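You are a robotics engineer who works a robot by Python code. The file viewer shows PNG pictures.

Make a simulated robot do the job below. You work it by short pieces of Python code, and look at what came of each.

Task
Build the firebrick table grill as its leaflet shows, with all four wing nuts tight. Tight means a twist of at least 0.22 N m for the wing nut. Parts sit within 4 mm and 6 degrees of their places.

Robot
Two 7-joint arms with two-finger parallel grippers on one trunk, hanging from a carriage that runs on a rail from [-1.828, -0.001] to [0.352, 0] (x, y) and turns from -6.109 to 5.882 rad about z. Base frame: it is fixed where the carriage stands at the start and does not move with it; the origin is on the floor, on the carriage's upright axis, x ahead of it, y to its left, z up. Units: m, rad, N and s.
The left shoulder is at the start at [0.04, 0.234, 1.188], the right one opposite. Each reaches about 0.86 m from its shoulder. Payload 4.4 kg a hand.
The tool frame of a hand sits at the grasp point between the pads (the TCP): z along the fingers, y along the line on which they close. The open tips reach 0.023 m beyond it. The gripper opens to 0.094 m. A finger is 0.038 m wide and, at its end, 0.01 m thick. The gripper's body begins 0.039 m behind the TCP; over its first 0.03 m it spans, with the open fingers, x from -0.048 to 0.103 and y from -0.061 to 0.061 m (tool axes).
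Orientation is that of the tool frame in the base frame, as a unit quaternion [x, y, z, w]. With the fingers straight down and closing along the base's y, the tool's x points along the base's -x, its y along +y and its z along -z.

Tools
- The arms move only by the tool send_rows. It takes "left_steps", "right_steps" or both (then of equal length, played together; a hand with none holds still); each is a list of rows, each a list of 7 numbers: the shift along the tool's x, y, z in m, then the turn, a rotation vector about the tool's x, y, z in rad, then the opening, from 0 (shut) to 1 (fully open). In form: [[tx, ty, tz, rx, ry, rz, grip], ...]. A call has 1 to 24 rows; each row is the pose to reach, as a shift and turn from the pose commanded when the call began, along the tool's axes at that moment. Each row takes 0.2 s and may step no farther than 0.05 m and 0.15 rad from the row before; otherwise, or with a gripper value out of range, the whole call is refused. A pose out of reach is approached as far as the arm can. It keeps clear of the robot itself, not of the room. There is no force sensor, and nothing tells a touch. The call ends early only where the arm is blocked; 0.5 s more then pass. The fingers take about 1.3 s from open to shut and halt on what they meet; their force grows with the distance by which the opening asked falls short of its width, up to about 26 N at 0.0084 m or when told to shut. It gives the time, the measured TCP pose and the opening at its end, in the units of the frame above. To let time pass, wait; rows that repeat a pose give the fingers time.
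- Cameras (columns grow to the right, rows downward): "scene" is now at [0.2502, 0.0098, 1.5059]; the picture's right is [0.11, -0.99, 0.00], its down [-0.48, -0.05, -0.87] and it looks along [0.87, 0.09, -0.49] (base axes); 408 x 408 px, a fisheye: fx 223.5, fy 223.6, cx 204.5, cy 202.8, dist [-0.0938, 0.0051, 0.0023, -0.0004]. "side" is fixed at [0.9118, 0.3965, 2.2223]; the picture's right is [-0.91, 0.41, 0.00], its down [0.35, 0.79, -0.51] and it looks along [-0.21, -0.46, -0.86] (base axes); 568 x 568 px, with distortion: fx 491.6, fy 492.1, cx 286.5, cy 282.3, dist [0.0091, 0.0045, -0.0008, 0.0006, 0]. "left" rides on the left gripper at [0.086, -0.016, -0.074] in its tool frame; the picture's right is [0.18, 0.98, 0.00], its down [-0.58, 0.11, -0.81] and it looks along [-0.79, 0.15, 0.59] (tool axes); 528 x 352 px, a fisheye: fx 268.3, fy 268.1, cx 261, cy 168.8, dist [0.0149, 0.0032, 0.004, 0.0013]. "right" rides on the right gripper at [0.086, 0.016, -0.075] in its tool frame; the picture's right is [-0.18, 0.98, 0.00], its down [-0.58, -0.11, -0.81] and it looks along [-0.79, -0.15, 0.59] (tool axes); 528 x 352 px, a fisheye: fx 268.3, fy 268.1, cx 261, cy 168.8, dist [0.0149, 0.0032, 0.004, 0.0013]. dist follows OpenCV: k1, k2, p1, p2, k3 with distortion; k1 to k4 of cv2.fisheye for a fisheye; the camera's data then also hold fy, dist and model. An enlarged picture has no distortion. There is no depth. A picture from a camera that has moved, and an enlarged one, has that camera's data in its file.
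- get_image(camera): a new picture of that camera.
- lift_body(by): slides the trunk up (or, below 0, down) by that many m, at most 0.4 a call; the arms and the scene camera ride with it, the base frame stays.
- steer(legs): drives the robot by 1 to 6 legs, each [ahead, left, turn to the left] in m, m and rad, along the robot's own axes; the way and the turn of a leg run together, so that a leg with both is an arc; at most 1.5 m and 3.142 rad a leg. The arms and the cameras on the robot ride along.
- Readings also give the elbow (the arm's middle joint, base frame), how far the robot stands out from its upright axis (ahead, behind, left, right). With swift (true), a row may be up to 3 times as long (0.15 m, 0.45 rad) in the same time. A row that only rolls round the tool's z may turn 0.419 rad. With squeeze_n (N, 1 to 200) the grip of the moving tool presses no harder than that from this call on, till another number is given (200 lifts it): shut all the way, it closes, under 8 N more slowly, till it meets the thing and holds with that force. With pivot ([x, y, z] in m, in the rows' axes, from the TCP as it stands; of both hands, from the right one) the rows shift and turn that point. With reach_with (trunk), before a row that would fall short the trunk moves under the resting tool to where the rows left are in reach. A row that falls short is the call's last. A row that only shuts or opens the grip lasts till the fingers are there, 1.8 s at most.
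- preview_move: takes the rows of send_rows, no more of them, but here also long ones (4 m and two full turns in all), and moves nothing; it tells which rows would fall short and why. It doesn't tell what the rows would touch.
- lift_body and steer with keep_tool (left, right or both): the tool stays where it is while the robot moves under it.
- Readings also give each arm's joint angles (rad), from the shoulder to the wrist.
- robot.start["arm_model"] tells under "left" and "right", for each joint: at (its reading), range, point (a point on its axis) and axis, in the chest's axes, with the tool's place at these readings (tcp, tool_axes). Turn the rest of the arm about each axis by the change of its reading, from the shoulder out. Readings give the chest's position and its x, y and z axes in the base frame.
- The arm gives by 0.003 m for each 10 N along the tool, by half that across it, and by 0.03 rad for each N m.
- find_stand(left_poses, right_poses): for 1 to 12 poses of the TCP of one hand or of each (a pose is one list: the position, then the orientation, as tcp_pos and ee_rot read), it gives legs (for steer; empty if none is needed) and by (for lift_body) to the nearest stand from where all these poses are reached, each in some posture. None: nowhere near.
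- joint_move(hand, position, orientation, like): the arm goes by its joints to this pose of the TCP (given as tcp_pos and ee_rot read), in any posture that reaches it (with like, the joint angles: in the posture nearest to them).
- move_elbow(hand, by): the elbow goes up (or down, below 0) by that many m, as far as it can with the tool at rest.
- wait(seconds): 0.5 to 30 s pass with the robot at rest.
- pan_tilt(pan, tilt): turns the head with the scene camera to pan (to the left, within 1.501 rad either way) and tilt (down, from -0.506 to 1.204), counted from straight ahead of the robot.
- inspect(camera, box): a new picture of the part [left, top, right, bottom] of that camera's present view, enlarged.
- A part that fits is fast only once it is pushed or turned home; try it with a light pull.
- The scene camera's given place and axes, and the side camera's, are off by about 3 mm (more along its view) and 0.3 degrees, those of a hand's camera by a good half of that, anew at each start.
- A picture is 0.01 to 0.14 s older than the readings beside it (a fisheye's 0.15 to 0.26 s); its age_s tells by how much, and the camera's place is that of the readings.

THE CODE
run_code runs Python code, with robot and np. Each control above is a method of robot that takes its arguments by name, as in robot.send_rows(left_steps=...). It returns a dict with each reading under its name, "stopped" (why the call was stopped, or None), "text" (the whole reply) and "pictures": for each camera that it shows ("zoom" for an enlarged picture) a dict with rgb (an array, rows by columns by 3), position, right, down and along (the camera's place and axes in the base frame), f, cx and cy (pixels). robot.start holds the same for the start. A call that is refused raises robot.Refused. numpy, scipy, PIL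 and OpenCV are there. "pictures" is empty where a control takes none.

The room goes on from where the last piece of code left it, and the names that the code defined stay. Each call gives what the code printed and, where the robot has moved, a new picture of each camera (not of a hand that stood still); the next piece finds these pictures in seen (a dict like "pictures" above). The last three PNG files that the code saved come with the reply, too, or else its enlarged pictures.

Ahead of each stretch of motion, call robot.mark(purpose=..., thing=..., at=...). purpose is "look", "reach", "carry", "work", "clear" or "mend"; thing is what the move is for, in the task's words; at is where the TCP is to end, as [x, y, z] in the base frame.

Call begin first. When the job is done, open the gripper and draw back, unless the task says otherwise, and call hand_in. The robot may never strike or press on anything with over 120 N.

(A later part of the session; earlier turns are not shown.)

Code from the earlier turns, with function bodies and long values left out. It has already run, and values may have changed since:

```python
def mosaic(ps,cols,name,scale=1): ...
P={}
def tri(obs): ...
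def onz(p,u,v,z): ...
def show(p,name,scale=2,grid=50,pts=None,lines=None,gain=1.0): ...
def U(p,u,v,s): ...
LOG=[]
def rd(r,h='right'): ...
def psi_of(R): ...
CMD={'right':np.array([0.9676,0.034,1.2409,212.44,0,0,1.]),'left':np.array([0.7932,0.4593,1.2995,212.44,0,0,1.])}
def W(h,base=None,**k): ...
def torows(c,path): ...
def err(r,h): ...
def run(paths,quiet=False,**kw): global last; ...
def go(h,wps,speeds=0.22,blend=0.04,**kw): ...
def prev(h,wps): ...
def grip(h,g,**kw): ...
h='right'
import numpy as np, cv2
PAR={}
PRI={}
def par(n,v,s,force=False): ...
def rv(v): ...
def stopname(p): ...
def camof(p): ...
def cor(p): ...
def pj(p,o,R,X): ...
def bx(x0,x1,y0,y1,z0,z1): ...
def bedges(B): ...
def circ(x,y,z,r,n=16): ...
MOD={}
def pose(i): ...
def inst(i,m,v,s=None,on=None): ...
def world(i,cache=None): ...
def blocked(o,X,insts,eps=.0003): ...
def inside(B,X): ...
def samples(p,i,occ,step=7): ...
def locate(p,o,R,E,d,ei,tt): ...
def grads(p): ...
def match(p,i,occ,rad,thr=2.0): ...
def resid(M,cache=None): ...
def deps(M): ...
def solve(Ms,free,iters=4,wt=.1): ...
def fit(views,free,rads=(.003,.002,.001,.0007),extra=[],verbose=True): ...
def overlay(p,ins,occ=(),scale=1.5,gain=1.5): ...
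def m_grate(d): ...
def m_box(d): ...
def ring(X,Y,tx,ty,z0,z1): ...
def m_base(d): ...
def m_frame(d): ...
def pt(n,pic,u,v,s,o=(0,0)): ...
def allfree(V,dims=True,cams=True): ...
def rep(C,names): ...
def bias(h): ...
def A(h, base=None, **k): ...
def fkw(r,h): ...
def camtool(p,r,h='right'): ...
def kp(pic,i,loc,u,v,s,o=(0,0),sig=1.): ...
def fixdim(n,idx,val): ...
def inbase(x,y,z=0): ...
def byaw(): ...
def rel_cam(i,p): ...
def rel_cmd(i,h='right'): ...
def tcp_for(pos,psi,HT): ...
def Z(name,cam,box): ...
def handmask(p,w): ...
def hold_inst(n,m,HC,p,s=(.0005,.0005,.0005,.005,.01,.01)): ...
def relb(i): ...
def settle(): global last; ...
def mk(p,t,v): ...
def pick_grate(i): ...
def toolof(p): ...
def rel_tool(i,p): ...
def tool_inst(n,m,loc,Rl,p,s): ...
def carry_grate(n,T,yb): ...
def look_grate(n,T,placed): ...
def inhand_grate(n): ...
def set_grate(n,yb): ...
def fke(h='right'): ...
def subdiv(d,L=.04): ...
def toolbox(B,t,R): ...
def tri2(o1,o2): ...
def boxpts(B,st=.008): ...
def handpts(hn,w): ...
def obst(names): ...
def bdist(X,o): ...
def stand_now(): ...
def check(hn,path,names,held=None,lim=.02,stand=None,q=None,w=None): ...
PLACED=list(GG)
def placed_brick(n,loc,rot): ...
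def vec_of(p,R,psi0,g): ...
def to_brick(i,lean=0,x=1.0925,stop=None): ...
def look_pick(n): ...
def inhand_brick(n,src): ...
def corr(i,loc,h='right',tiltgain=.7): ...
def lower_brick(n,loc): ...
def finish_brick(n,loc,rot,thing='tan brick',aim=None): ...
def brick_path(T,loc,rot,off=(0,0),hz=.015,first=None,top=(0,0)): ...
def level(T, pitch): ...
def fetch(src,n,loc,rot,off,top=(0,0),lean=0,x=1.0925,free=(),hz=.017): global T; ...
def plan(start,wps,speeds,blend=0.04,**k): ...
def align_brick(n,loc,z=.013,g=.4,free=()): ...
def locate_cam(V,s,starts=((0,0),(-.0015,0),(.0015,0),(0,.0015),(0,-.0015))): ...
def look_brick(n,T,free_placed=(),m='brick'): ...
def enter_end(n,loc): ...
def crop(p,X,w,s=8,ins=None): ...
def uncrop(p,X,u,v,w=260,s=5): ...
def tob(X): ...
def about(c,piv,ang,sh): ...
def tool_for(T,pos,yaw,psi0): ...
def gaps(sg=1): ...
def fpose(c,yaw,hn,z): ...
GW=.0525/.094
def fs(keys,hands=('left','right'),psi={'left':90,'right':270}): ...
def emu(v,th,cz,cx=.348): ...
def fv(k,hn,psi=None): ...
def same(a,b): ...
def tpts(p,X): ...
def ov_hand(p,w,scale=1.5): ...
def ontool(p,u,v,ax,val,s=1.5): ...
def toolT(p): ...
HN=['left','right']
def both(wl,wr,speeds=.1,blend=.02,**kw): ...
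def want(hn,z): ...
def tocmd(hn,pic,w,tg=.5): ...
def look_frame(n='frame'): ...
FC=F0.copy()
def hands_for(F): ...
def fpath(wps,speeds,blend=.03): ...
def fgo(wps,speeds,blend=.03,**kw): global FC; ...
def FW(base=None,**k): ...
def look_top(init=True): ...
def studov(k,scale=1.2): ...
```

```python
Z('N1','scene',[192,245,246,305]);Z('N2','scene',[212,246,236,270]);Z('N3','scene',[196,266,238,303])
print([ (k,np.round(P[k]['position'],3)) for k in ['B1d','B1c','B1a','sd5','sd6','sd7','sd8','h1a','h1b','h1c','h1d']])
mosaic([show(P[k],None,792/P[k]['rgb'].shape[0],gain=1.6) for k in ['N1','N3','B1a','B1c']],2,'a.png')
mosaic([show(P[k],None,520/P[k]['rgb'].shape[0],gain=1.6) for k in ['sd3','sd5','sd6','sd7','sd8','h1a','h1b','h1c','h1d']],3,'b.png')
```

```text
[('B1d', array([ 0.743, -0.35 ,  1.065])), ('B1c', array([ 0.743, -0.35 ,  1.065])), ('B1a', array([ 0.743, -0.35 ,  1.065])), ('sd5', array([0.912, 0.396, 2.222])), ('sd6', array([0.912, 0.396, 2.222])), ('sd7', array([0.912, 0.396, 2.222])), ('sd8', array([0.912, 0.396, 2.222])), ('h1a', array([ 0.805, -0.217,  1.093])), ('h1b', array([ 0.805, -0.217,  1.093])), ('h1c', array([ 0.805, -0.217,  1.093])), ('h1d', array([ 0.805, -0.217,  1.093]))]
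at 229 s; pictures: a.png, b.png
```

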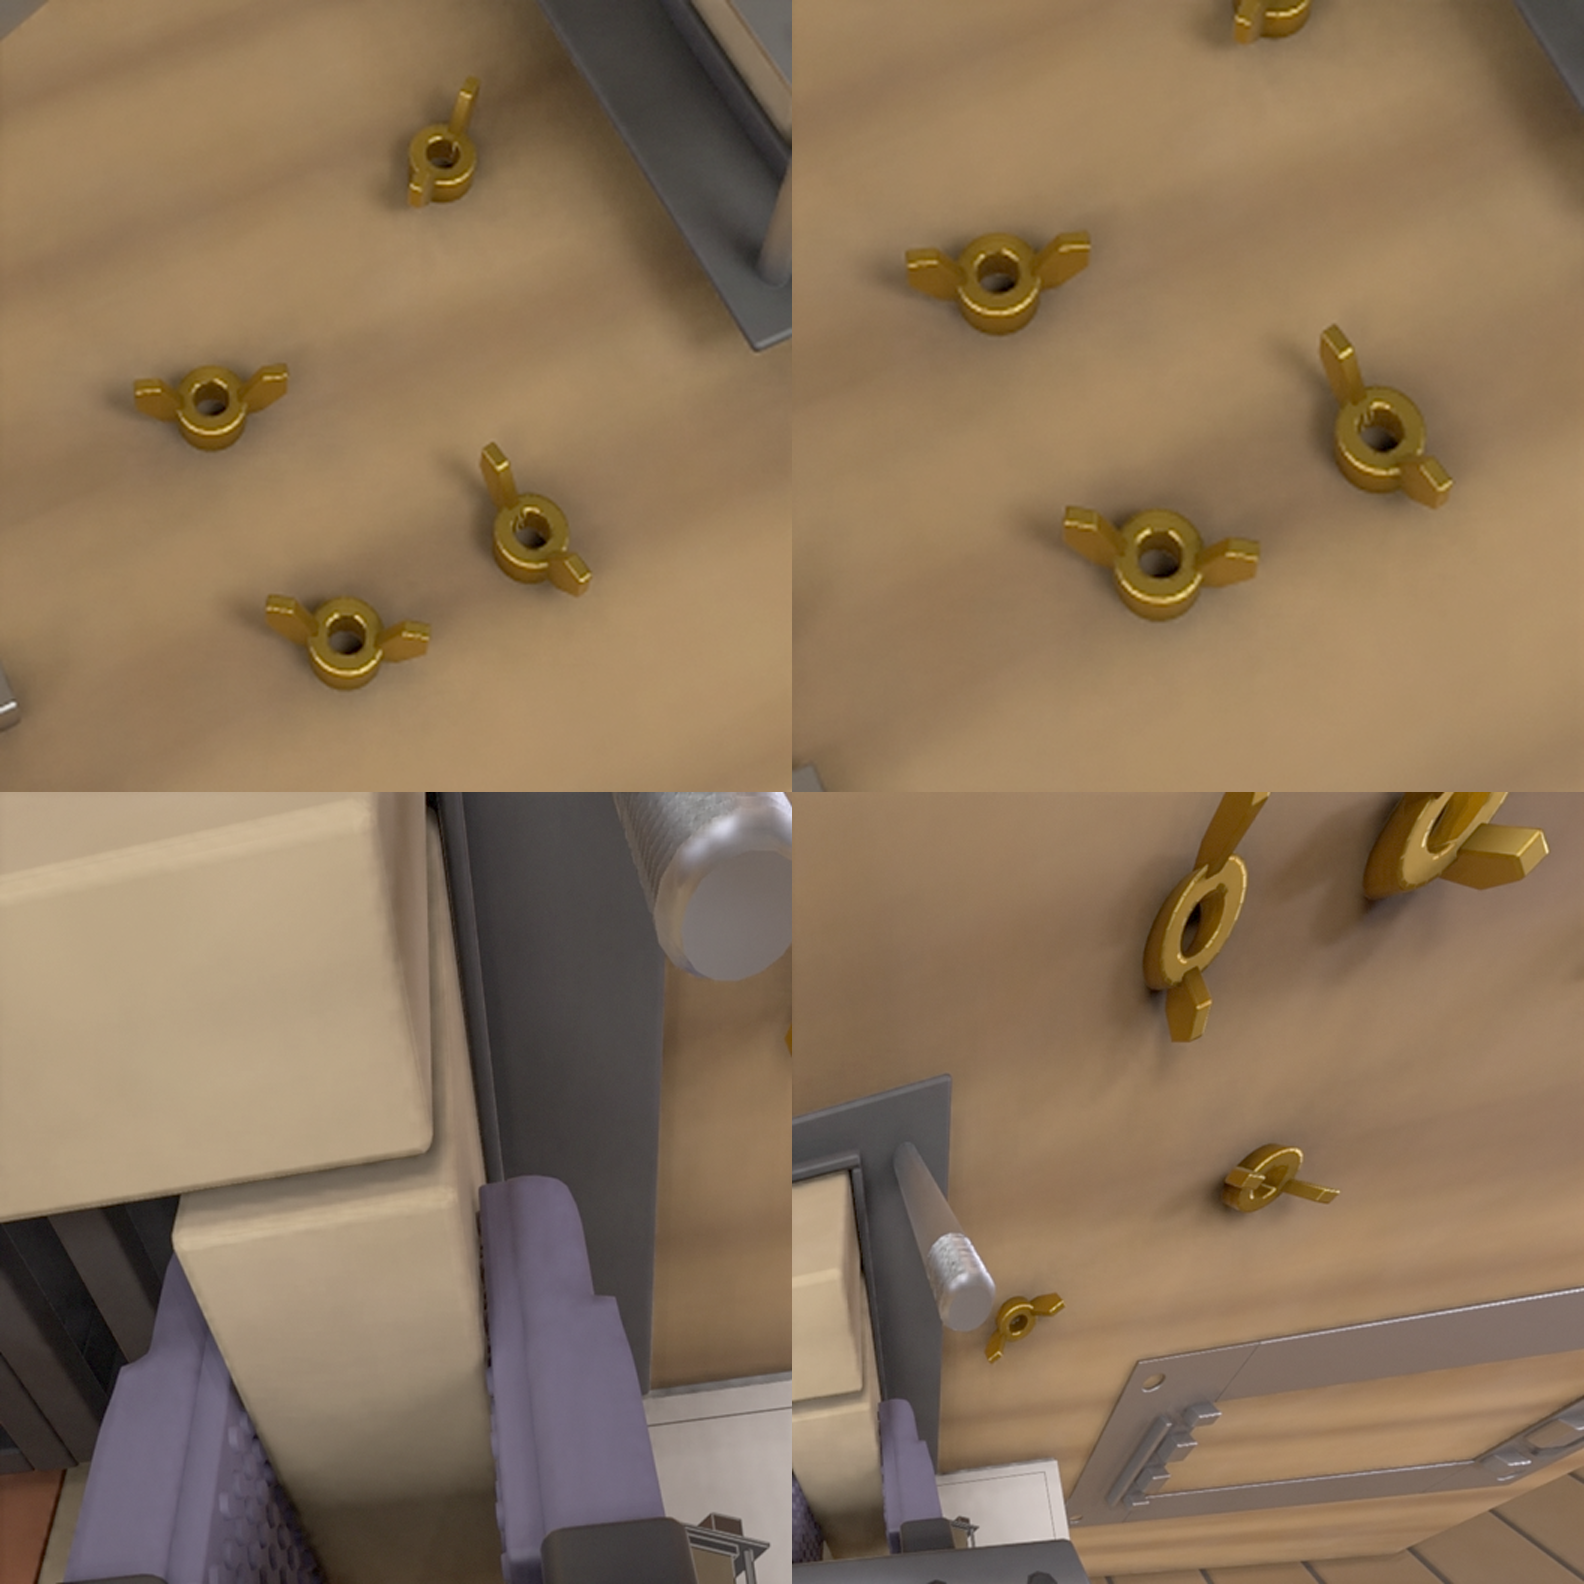

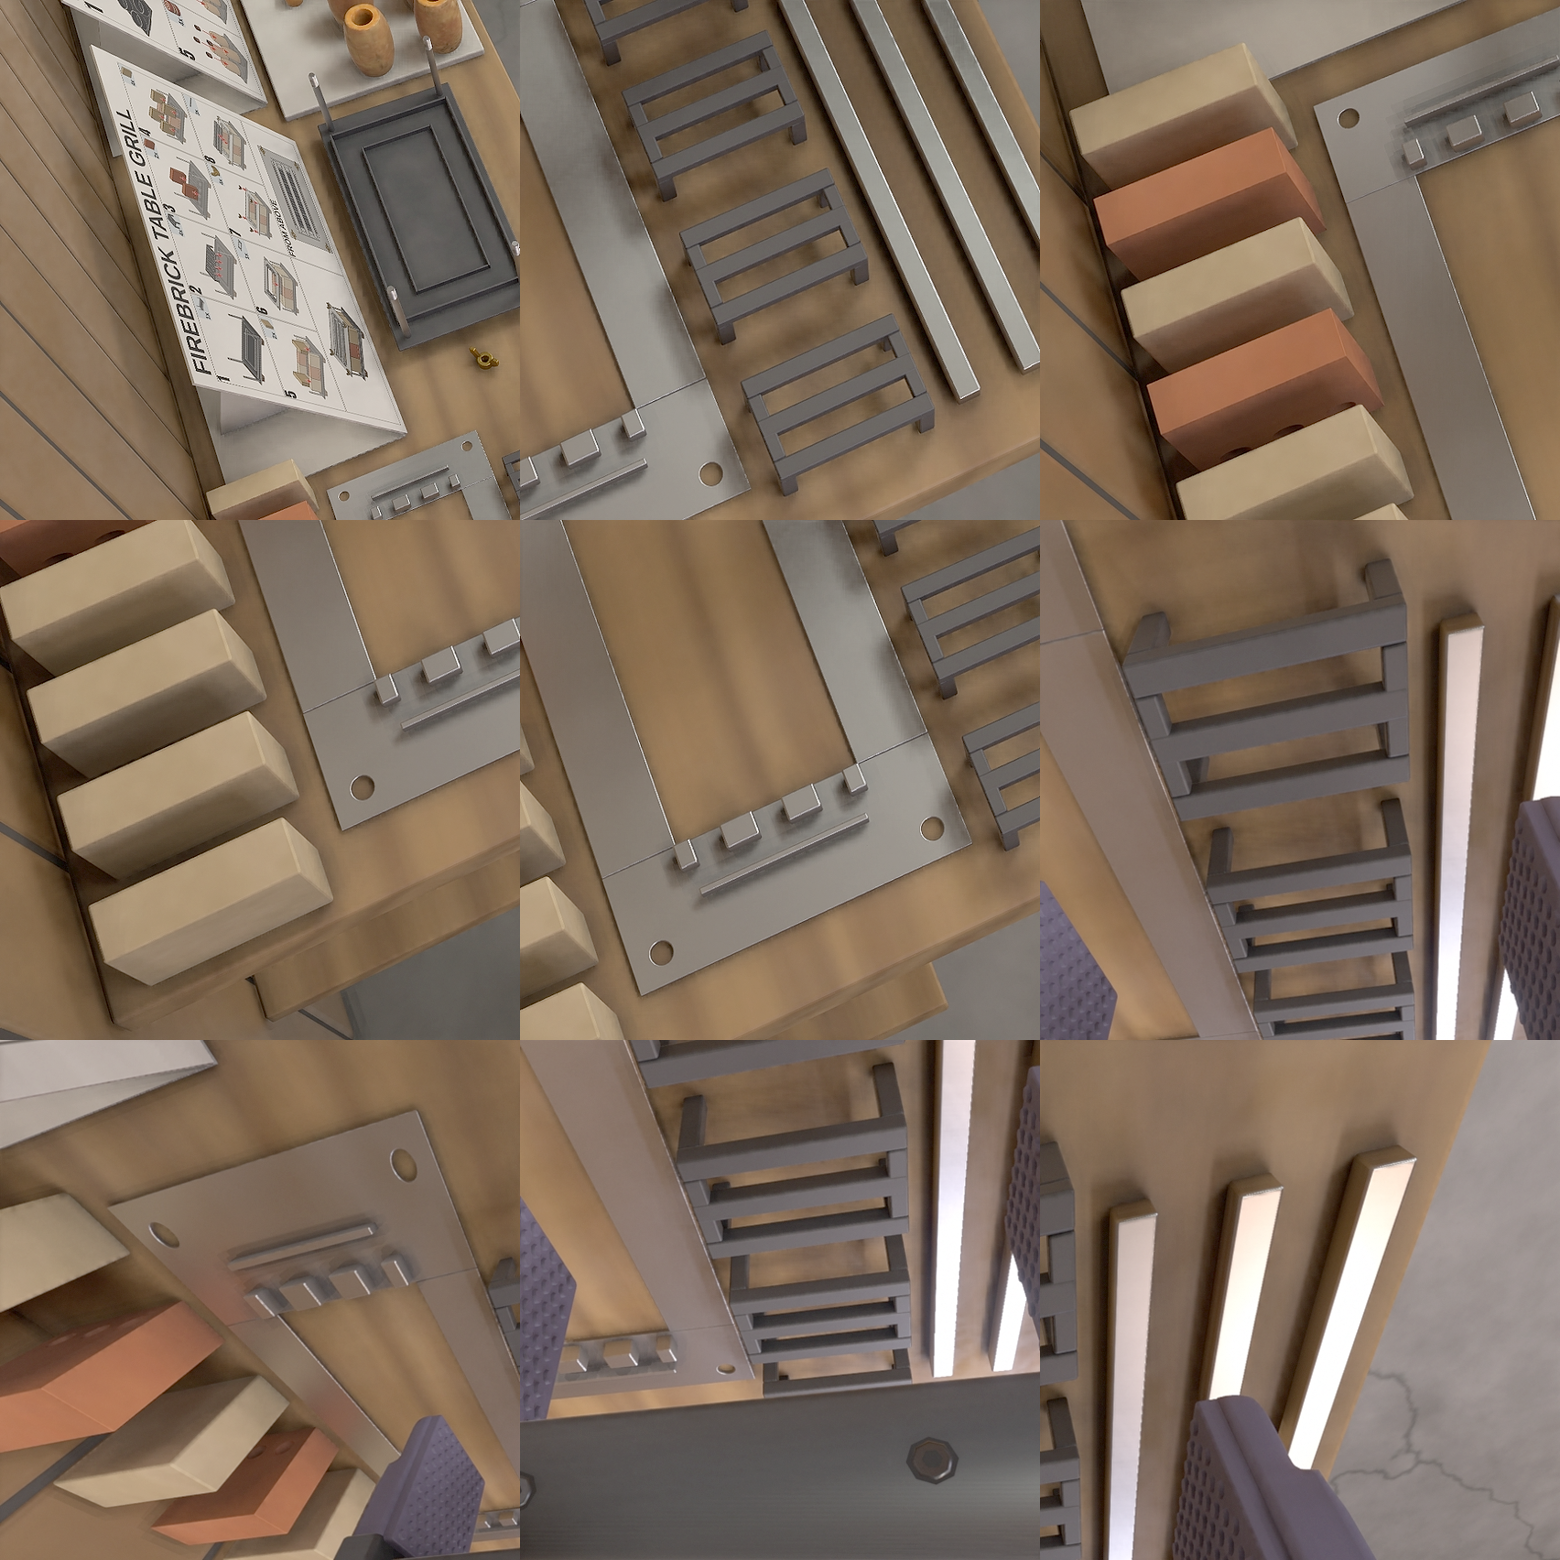

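```python
s_=792/408
kpn={'nA':[(442,152),(472,82),(418,200)],'nB':[(211,396),(135,385),(287,370)],'nC':[(532,527),(490,447),(583,578)],'nD':[(346,630),(267,600),(430,630)]}
pN=cor(P['N1']);pB=cor(P['B1c'])
print(tri([U(pN,442,152,s_),U(pB,1017-792,1320-792,1.5)]),tri([U(pN,211,396,s_),U(pB,1272-792,1177-792,1.5)]),tri([U(pN,532,527,s_),U(pB,1205-792,920-792,1.5)]))
print(tri([U(pN,135,385,s_),U(pB,1339-792,1195-792,1.5)]),tri([U(pN,472,82,s_),U(pB,993-792,1358-792,1.5)]))
def m_nut(d):
    R,r,hh,th,z0,x1,z1,zt,x2,xh=d
    B=[bx(-R*.7,R*.7,-R*.7,R*.7,0,hh-.0003),bx(-R*.38,R*.38,-R*.9,R*.9,0,hh-.0003),bx(-R*.9,R*.9,-R*.38,R*.38,0,hh-.0003)]
    E=[circ(0,0,hh,R),circ(0,0,hh,r),circ(0,0,0.0002,R)]
    for s in(-1,1):
        pl=[(R*.98,z0),(x1,z1),(x1,zt),(x2,zt),(xh,hh)]
        B.append(bx(s*(x2+.0003),s*(x1-.0003),-th/2+.0003,th/2-.0003,z1,zt-.0003))
        for u in(-1,1): E.append(np.array([[[s*a[0],u*th/2,a[1]],[s*b[0],u*th/2,b[1]]] for a,b in zip(pl[:-1],pl[1:])]))
        E.append(np.array([[[s*a[0],-th/2,a[1]],[s*a[0],th/2,a[1]]] for a in pl[2:4]]))
    return dict(B=B,E=np.concatenate(E),nb=0)
MOD['nut']=m_nut
par('d_nut',[.0085,.0043,.009,.0037,.004,.018,.014,.020,.013,.0065],[.001]*10,True)
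for n,(a,b,c) in kpn.items():
    X=onz(*U(pN,*a,s_),.889);b_=onz(*U(pN,*b,s_),.9);c_=onz(*U(pN,*c,s_),.9);yw=np.arctan2(*(b_-c_)[[1,0]])
    print(n,np.round(X,4),np.round((b_+c_)/2,4),np.degrees(yw)%180,np.linalg.norm(b_-c_))
    inst(n,'nut',[X[0],X[1],0,yw,0,0],[.002,.002,1e-5,.1,1e-5,1e-5],on='ztab')
NUTS=list(kpn)
mosaic([overlay(P[k],NUTS,scale=792/P[k]['rgb'].shape[0]) for k in ['N2','N3','B1d','B1c']],2,'a.png')
```

```text
(array([ 0.8362, -0.2865,  0.8881]), [1.3, 1.3]) (array([ 0.8013, -0.206 ,  0.8901]), [1.2, 1.2]) (array([ 0.7434, -0.2594,  0.8908]), [0.6, 0.6])
(array([ 0.8069, -0.189 ,  0.9013]), [0.7, 0.7]) (array([ 0.8456, -0.299 ,  0.8999]), [0.7, 0.7])
nA [ 0.8372 -0.2864  0.889 ] [ 0.8345 -0.2852  0.9   ] 130.08370015262335 0.036673589252047674
nB [ 0.8031 -0.2062  0.889 ] [ 0.8025 -0.206   0.9   ] 71.24299911364703 0.03556762117611629
nC [ 0.7445 -0.2597  0.889 ] [ 0.7437 -0.2591  0.9   ] 6.999940286531964 0.034621398057501286
nD [ 0.7418 -0.211   0.889 ] [ 0.741  -0.2107  0.9   ] 55.104732909234606 0.035797040404190336
at 229 s; pictures: a.png
```

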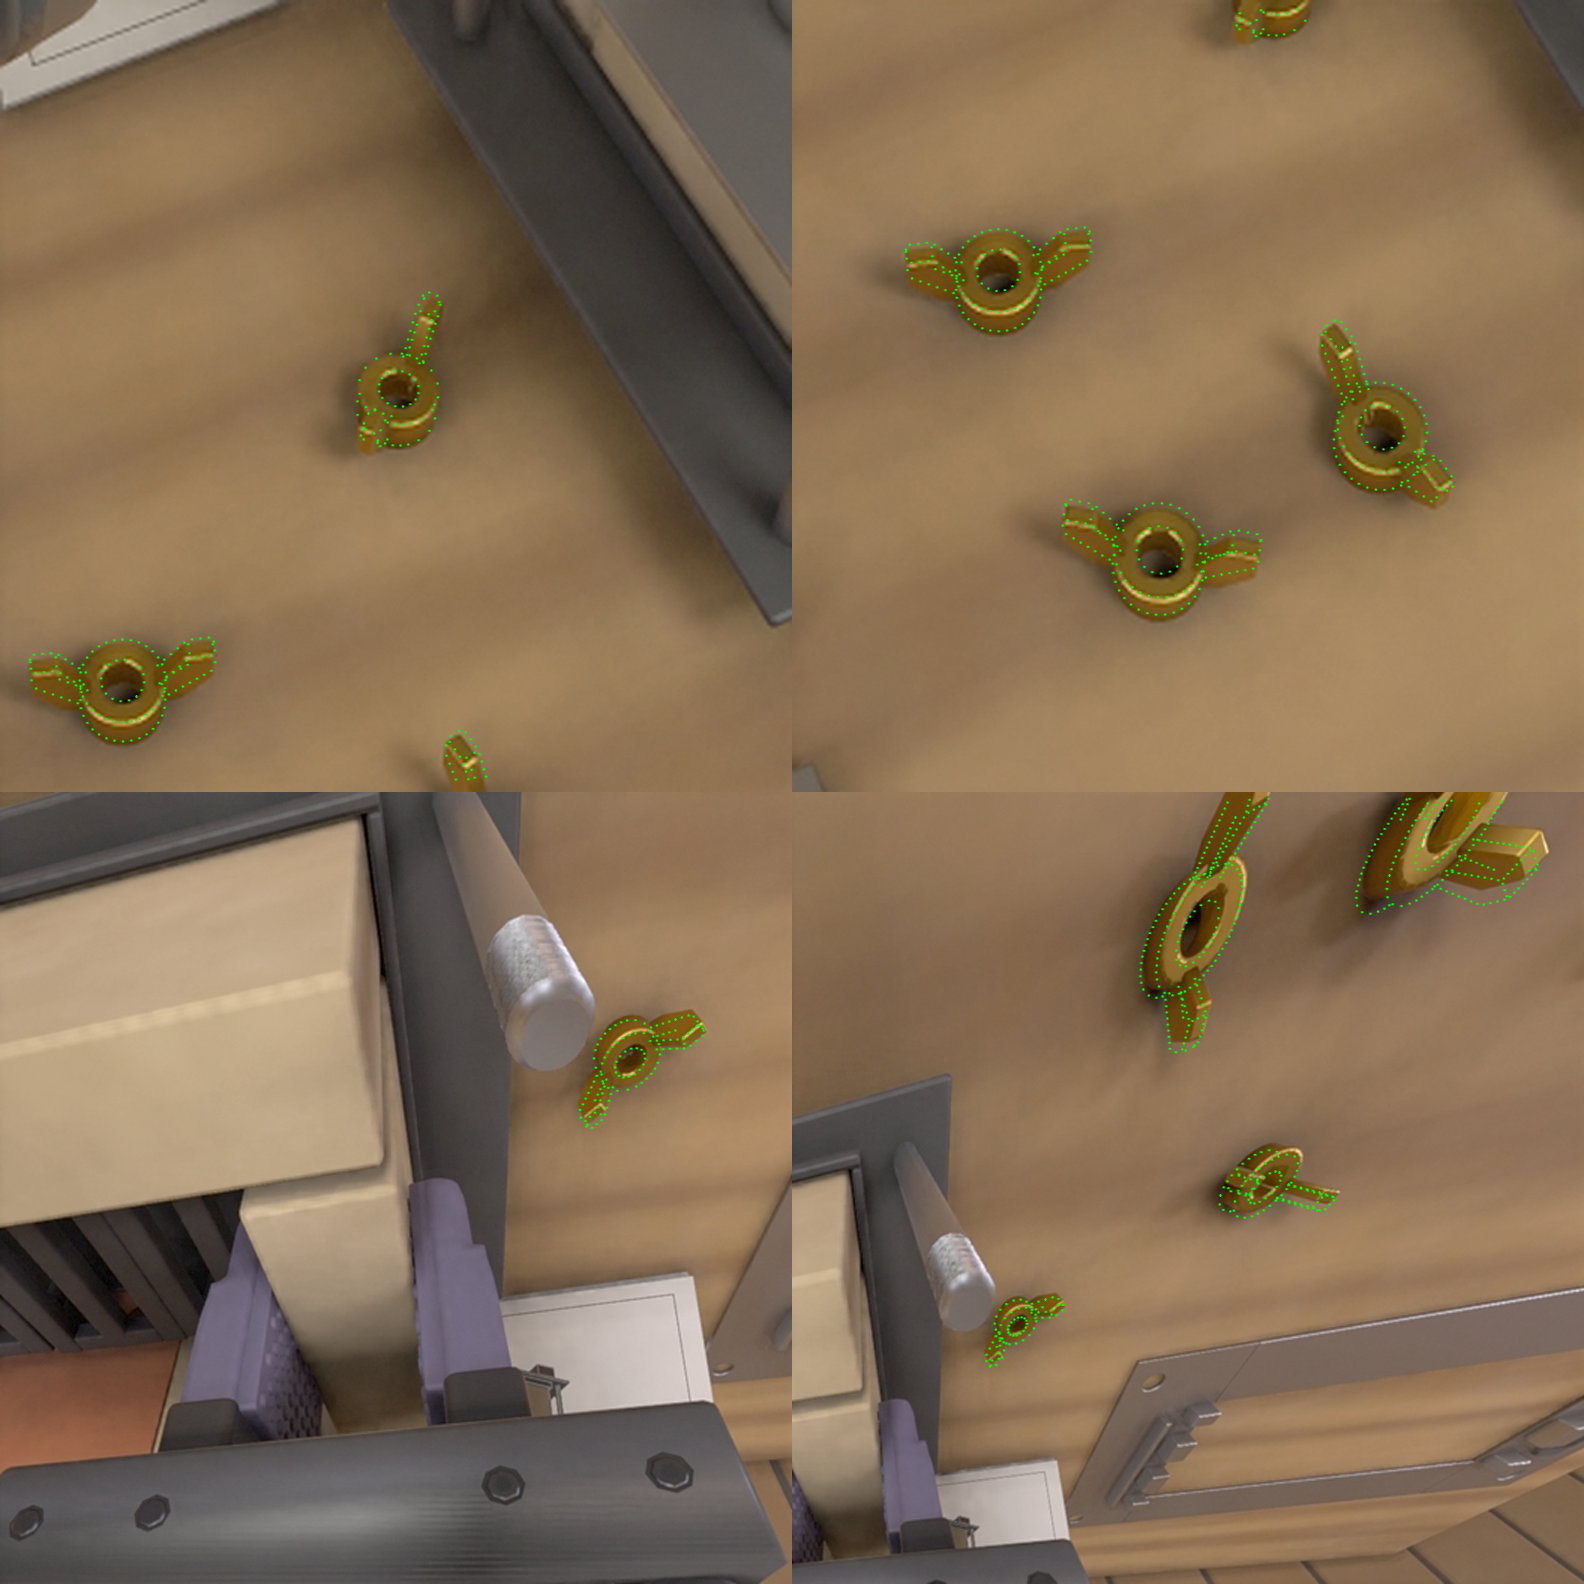

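```python
V=[(P[k],NUTS,[]) for k in ['N1','N2','N3','B1c']]
Ms,C=fit(V,['p_'+n for n in NUTS],rads=(.0015,.001),verbose=False)
Ms,C=fit(V,['p_'+n for n in NUTS]+['d_nut'],rads=(.001,.0007,.0005))
rep(C,['d_nut']+['p_'+n for n in NUTS])
inst('FR','frame',[*inbase(.0003,-.0004,.0868),PAR['p_base'][3],0,0],[.001,.001,.0005,.005,.002,.002])
if 'FR' not in PLACED: PLACED.append('FR')
ALL=['base']+PLACED
STUD={k:(a*.0681,b*.1513) for k,(a,b) in dict(FL=(1,1),NL=(-1,1),FR=(1,-1),NR=(-1,-1)).items()}
TH=.15;CZ=1.26;st=(.348,TH,CZ)
def nutv(n,psi0,z=.905,g=.3):
    t,R=pose(n);y=np.degrees(PAR['p_'+n][3]);return np.r_[t[:2],z,psi0+(y-psi0+90)%180-90,0,0,g]
q0=np.array([1.76,1.9,-1.9,2.1,1.4,-1.45,0])
for n,ps in [('nB',250),('nD',235),('nC',187),('nA',130)]:
    v=nutv(n,ps);print(n,np.round(v,3),end=' ');check('right',[W('right',v,dz=d) for d in (.1,.08,.06,.04,.02,0)],ALL+[m for m in NUTS if m!=n],stand=st,q=q0,lim=.02)
for k,(a,b) in STUD.items():
    X=inbase(a,b,.1066);print(k,np.round(X,4),end=' ')
    check('right',[np.r_[X[:2],1.0275,ps,0,0,.47] for ps in range(390,45,-15)],['FR'],stand=st,q=np.r_[q0[:6],-2.8],lim=.05)
```

```text
N1:nA 54/66 0.2; N1:nB 55/71 0.3; N1:nC 55/71 0.3; N1:nD 53/72 0.2; N2:nA 51/68 0.3; N2:nB 56/74 0.2; N2:nC 9/13 0.4; N3:nA 13/15 0.3; N3:nB 56/74 0.2; N3:nC 57/76 0.4; N3:nD 58/80 0.3; B1c:nA 48/66 1.1; B1c:nB 31/69 1.1; B1c:nC 57/109 0.9; B1c:nD 30/76 0.9;
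d_nut [ 8.6  4.2  9.   3.7  3.9 17.9 13.4 19.9 12.8  6.6] +- [0.1 0.1 0.2 0.2 0.8 0.2 0.8 0.3 0.3 0.5]
p_nA [ 836.5 -286.1    0.  -912.7    0.     0. ] +- [ 0.2  0.2  0.  18.2  0.   0. ]
p_nB [ 802.4 -205.8    0.  1253.     0.     0. ] +- [ 0.1  0.1  0.  14.1  0.   0. ]
p_nC [ 743.8 -259.2    0.   159.     0.     0. ] +- [ 0.1  0.1  0.  14.1  0.   0. ]
p_nD [ 740.8 -210.5    0.   961.3    0.     0. ] +- [ 0.1  0.1  0.  13.6  0.   0. ]
nB [  0.802  -0.206   0.905 251.793   0.      0.      0.3  ] ikerr 0.000 q [ 1.4   0.97 -1.95  2.02  1.23 -1.15  0.04] n 6 ['cam-FR 18@4', 'fing-table 2@5']
nD [  0.741  -0.21    0.905 235.078   0.      0.      0.3  ] ikerr 0.000 q [ 1.36  1.04 -1.98  2.21  1.11 -1.18  0.48] n 6 ['fing-table 2@5', 'fing-nC 15@5']
nC [  0.744  -0.259   0.905 189.112   0.      0.      0.3  ] ikerr 0.000 q [ 1.38  1.17 -1.99  2.2   1.12 -1.14  1.13] n 6 ['body-FR 16@3', 'fing-table 2@5', 'fing-nD 9@5']
nA [  0.837  -0.286   0.905 127.708   0.      0.      0.3  ] ikerr 0.000 q [ 1.4   1.11 -1.92  1.9   1.31 -1.12  1.93] n 6 ['body-B1 18@3', 'body-FR -1@3', 'fing-table 2@5', 'fing-base 6@5', 'fing-FR 6@1']
FL [ 0.9055 -0.3396  1.0114] ikerr 0.000 q [ 1.62  1.16 -1.84  1.74  1.55 -1.35  2.82] n 23 ['cam-leaf 37@1', 'fing-FR 2@6']
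NL [ 0.7693 -0.3374  1.0114] ikerr 0.000 q [ 0.36  1.31 -0.44  2.22  1.33 -1.66  2.98] n 23 ['fing-FR 2@10']
FR [ 0.9007 -0.6421  1.0114] ikerr 0.582 q [ 1.34  1.34 -1.49  1.05  1.6  -1.42  1.94] n 23 ['cam-leaf 41@1', 'fing-FR 2@10']
NR [ 0.7645 -0.64    1.0114] ikerr 0.397 q [ 0.87  1.75 -1.21  1.56  1.69 -1.24  2.06] n 23 ['fing-FR 2@6']
at 229 s; pictures: none, as the robot has not moved
```

```python
mk('clear','top frame',W('right',dz=.1))
r=robot.lift_body(by=.1);LOG.append(r);last=r
for hn in HN:
    p,R=rd(last,hn);a,b=fkw(last,hn);print(hn,np.round(p-CMD[hn][:3],4),np.round(a-CMD[hn][:3],4))
print(last['chest position'])
for hn in HN: CMD[hn][2]+=.1
vr=nutv('nB',250,z=.985,g=.3);vl=np.array([.90,.075,1.20,125,0,0,.548])
pl=plan(CMD['left'],[vl],.22);pr=plan(CMD['right'],[W('right',vr,y=-.27,x=.81,z=1.10,psi=256),vr],[.2,.15],.06)
pl,pr=same(pl,pr)
check('right',pr,ALL+NUTS,lim=.04);check('left',pl,ALL,lim=.05)
print(np.round(np.linalg.norm((pl-pr)[:,:2],axis=1),3))
print(robot.preview_move(left_steps=torows(CMD['left'],pl),right_steps=torows(CMD['right'],pr))['text'])
```

```text
left [ 0.0008 -0.0015  0.0983] [0.0011 0.0006 0.0991]
right [0.0019 0.     0.0979] [0.0022 0.0008 0.0988]
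[0.3467, 0.0008, 1.259]
ikerr 0.000 q [ 1.49  0.27 -1.78  1.62  1.48 -1.34 -0.31] n 15 ['cam-base 39@14']
ikerr 0.000 q [ 1.74  1.02 -1.49  1.94  1.74 -1.75  0.41] n 15 []
[0.221 0.217 0.213 0.212 0.212 0.213 0.214 0.215 0.217 0.226 0.242 0.265 0.284 0.294 0.297]
every row is in reach
at 230 s; pictures: scene, right, left, side
```

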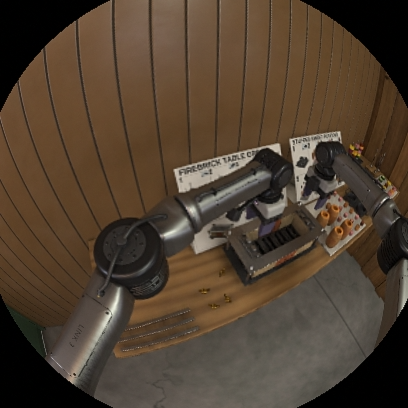

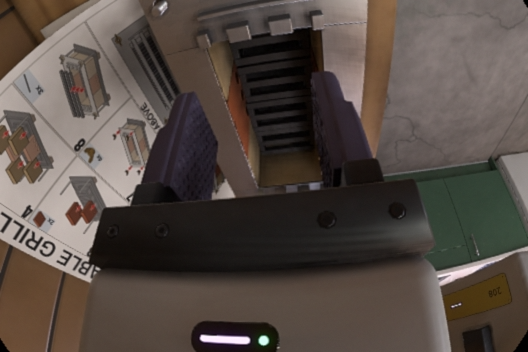

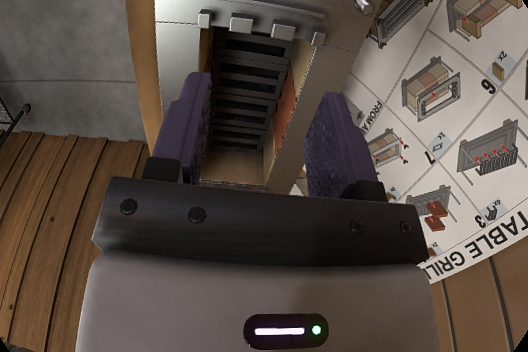

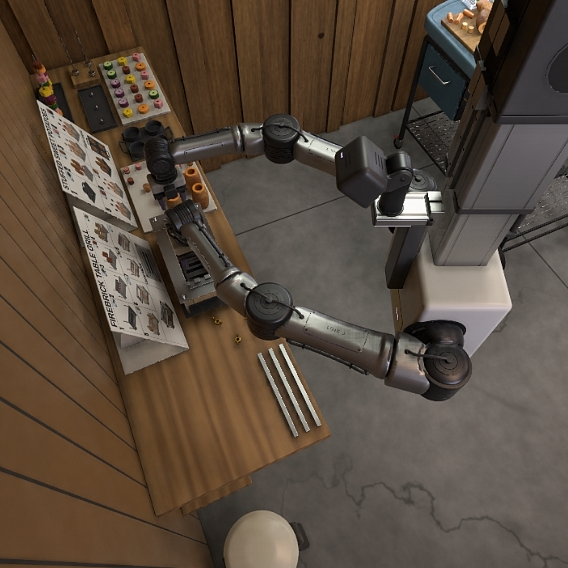

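```python
mk('reach','wing nut',nutv('nB',250))
run({'left':pl,'right':pr})
r=robot.steer(legs=[[0,0,TH-stand_now()[1]]],keep_tool='right');LOG.append(r);last=r
r=robot.pan_tilt(pan=-.9,tilt=.85);LOG.append(r);last=r;print(r['text'])
for hn,ps in [('left',150),('right',250)]:
    p,R=rd(last,hn);a,b=fkw(last,hn);print(hn,np.round(vec_of(p,R,ps,GW),4),np.round(vec_of(a,b,ps,GW),4))
```

```text
t=233.8 n=15 left cmd [  0.9     0.075   1.2   125.      0.      0.      0.548] err mm [-1.2 -1.8  0.7] deg [-0.   -0.26 -0.28] w 0.0513 q [1.733, 1.016, -1.489, 1.943, 1.73, -1.744, 0.407] el [0.8049, 0.38, 1.3021] chest 1.2616
t=233.8 n=15 right cmd [  0.8024  -0.2058   0.985  251.7933   0.       0.       0.3   ] err mm [-1.5 -0.1 -1.2] deg [0.19 0.13 0.07] w 0.0284 q [1.464, 0.269, -1.761, 1.618, 1.459, -1.36, -0.311] el [0.5894, -0.442, 1.2165] chest 1.2616
clock: 240.8
left_tcp_pos: [0.7628, 0.3709, 1.1992]
left_ee_rot: [0.184, 0.983, 0.002, 0.0]
left_width: 0.0513
left_joint angles: [1.74, 1.014, -1.485, 1.939, 1.735, -1.751, 0.407]
left_elbow: [0.5149, 0.5703, 1.3018]
right_tcp_pos: [0.8057, -0.1986, 0.9828]
right_ee_rot: [-0.595, 0.804, 0.0, 0.001]
right_width: 0.0284
right_joint angles: [1.503, 1.035, -1.843, 2.126, 1.363, -1.311, 0.016]
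right_elbow: [0.6901, -0.4907, 1.2348]
trunk travel left (down, up): [-0.395, 0.375]
robot x, y, heading: [0.3466, -0.0024, 0.165]
stands out: [0.527, 0.094, 0.608, 0.615]
chest position: [0.3466, 0.0002, 1.2578]
chest axes: [[0.986, 0.1665, 0.0], [-0.1665, 0.986, 0.0], [0.0, 0.0, 1.0]]
head pan, tilt: [-0.899, 0.85]
left [  0.7628   0.3709   1.1992 158.7959   0.2253  -0.0422   0.5585] [  0.7642   0.3706   1.1999 158.8485   0.1478  -0.1855   0.5585]
right [  0.8057  -0.1986   0.9828 253.0066   0.0682  -0.0921   0.5585] [  0.8049  -0.1985   0.9826 253.0081  -0.0063   0.0646   0.5585]
at 241 s; pictures: scene, right, left, side
```

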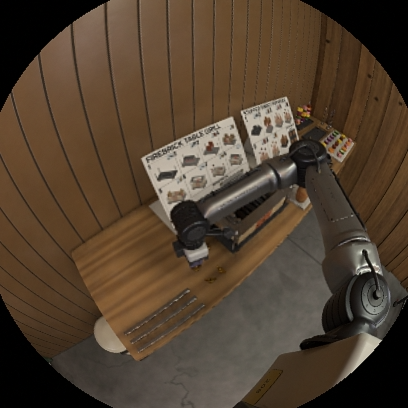

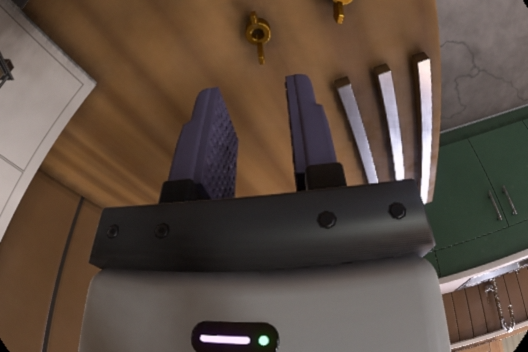

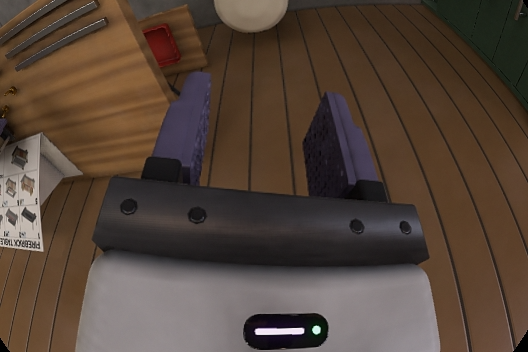

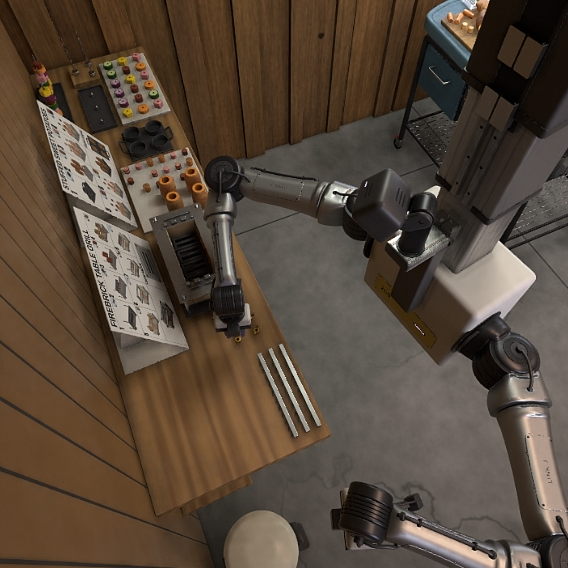

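```python
CMD['right']=np.array([.8055,-.1986,.9833,253.0,.03,0,.3]);CMD['left']=np.array([.7635,.3708,1.1997,158.82,.1,-.1,.548])
CI={'right':(268.3,268.1,261,168.8,[.0149,.0032,.004,.0013],528,352),'scene':(223.5,223.6,204.5,202.8,[-.0938,.0051,.0023,-.0004],408,408),'side':(491.6,492.1,286.5,282.3,None,568,568)}
def pix(cam,X):
    p=robot.get_image(camera=cam)['pictures'][cam];fx,fy,cx,cy,k,w,hh=CI[cam]
    d=np.array(X)-p['position'];x,y,z=d@p['right'],d@p['down'],d@p['along']
    if k is None: return cx+fx*x/z,cy+fy*y/z
    r=np.hypot(x,y);t=np.arctan2(r,z);td=t*(1+sum(k[i]*t**(2*i+2) for i in range(4)));return cx+fx*td*x/r,cy+fy*td*y/r
def ZX(name,cam,X,half):
    u,v=pix(cam,X);w,hh=CI[cam][5:];hv=half if cam!='right' else int(half*.75)
    u=int(np.clip(round(u),half,w-half));v=int(np.clip(round(v),hv,hh-hv))
    return Z(name,cam,[u-half,v-hv,u+half,v+hv])
def ov(k,ins,**kw): return overlay(P[k],ins,scale=792/P[k]['rgb'].shape[0],**kw)
def look_nut(n,half=45):
    X=pose(n)[0]+[0,0,.01];ZX('n1','right',X,half);Z('n2','right',[150,0,440,200]);ZX('n3','side',X,24);ZX('n4','scene',X,20)
    s=stopname(P['n1']);cor(P['n1']);PRI[s]=(np.zeros(6),np.array([.0015]*3+[.002]*3))
    oth=[m for m in NUTS if m!=n]+['r1','r2','r3']
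    fit([(P['n1'],[n],[]),(P['n2'],[n]+oth,[])],[s],rads=(.003,.002,.001),verbose=False)
    Ms,C=fit([(P['n1'],[n],[]),(P['n2'],[n]+oth,[])],[s,'p_'+n],rads=(.001,.0007,.0005))
    t,R=toolT(P['n1']);m=vec_of(t,R,CMD[h][3],0);print('true-cmd',np.round((m-CMD[h])[:3]*1e3,1),np.round((m-CMD[h])[3:6],2),'fk',fke(),'nut',np.round(pose(n)[0],4),np.round(np.degrees(PAR['p_'+n][3])%180,1),'in tool',np.round(R.T@(pose(n)[0]-t)*1e3,1))
    mosaic([ov(k,[n]+oth) for k in ['n1','n2','n3','n4']],2,'a.png')
look_nut('nB')
```

```text
n1:nB 213/242 0.6; n2:nB 55/73 0.2; n2:nA 11/18 0.9; n2:nD 56/86 0.8; n2:r1 60/62 0.5; n2:r2 57/72 0.4; n2:r3 80/84 0.4;
true-cmd [-0.1  0.9  0.3] [-0.1   0.23  0.14] fk [-0.6  0.1 -0.7] nut [ 0.8025 -0.2059  0.88  ] 71.7 in tool [  9.    0.  103.6]
at 241 s; pictures: a.png
```

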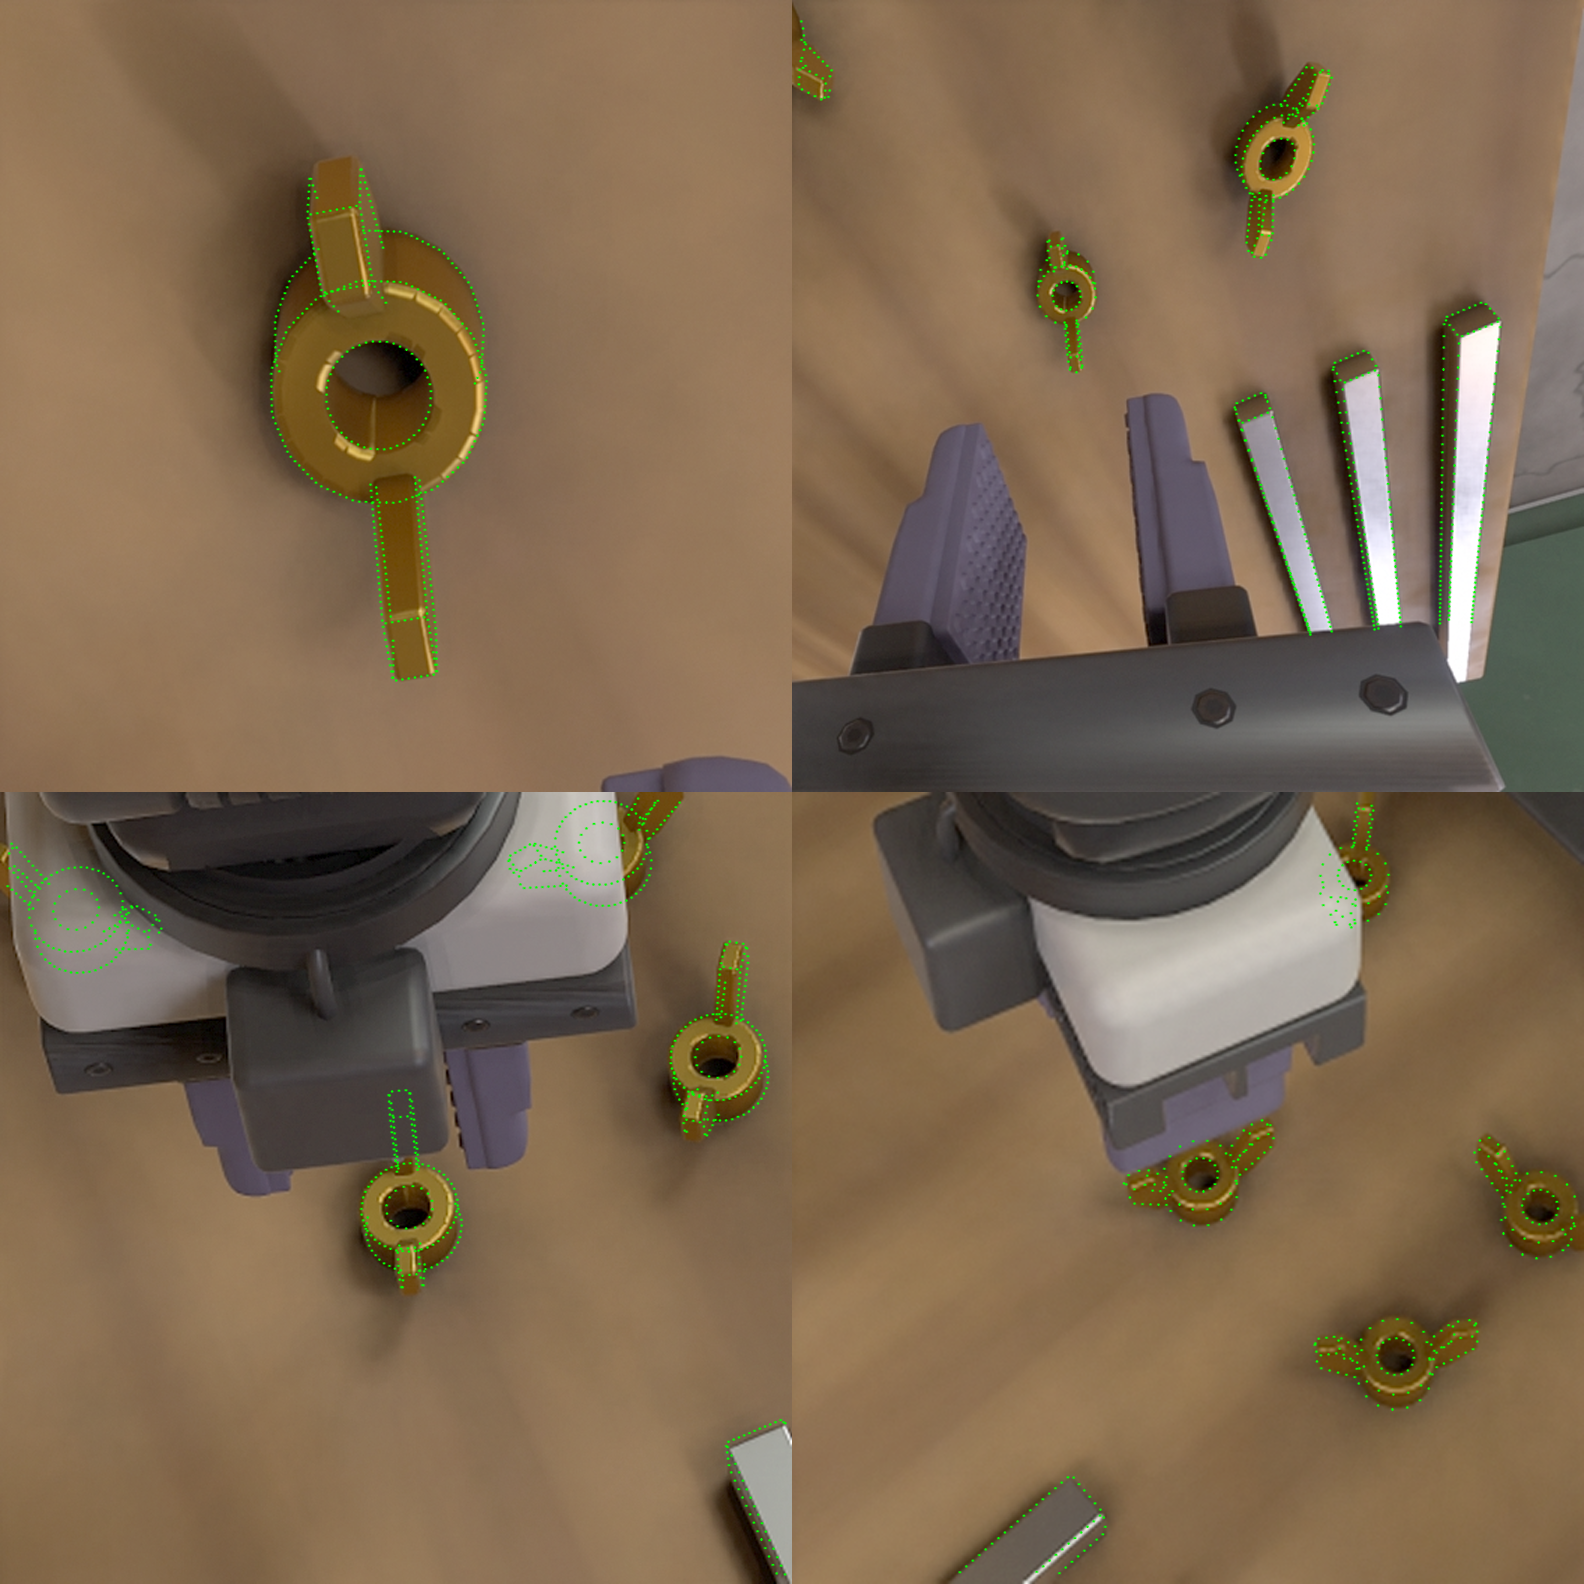

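```python
v=tocmd(h,P['n1'],nutv('nB',250,z=.9053)[:6]);print(v)
go(h,[W(h,v,dz=.03),v],[.12,.06],.015);settle()
look_nut('nB',60)
```

```text
[  0.8026  -0.2067   0.905  251.773   -0.1022  -0.0691   0.3   ]
t=242.4 n=6 right cmd [  0.8026  -0.2067   0.905  251.773   -0.1022  -0.0691   0.3   ] err mm [-0.  -0.9  0.5] deg [0.26 0.04 0.25] w 0.0284 q [1.351, 1.009, -1.887, 2.033, 1.222, -1.183, 0.024] el [0.6893, -0.4858, 1.199] chest 1.2578
n1:nB 169/216 0.5; n2:nB 46/72 0.4; n2:nC 66/92 0.6; n2:nD 57/113 0.4; n2:r1 10/18 0.4; n2:r2 22/22 0.6; n2:r3 38/40 0.1;
true-cmd [-0.  -0.   0.5] [0.17 0.34 0.17] fk [-0.3 -1.4 -0. ] nut [ 0.8023 -0.2057  0.88  ] 71.8 in tool [-0.8  0.5 25.5]
at 243 s; pictures: scene, right, side, a.png
```

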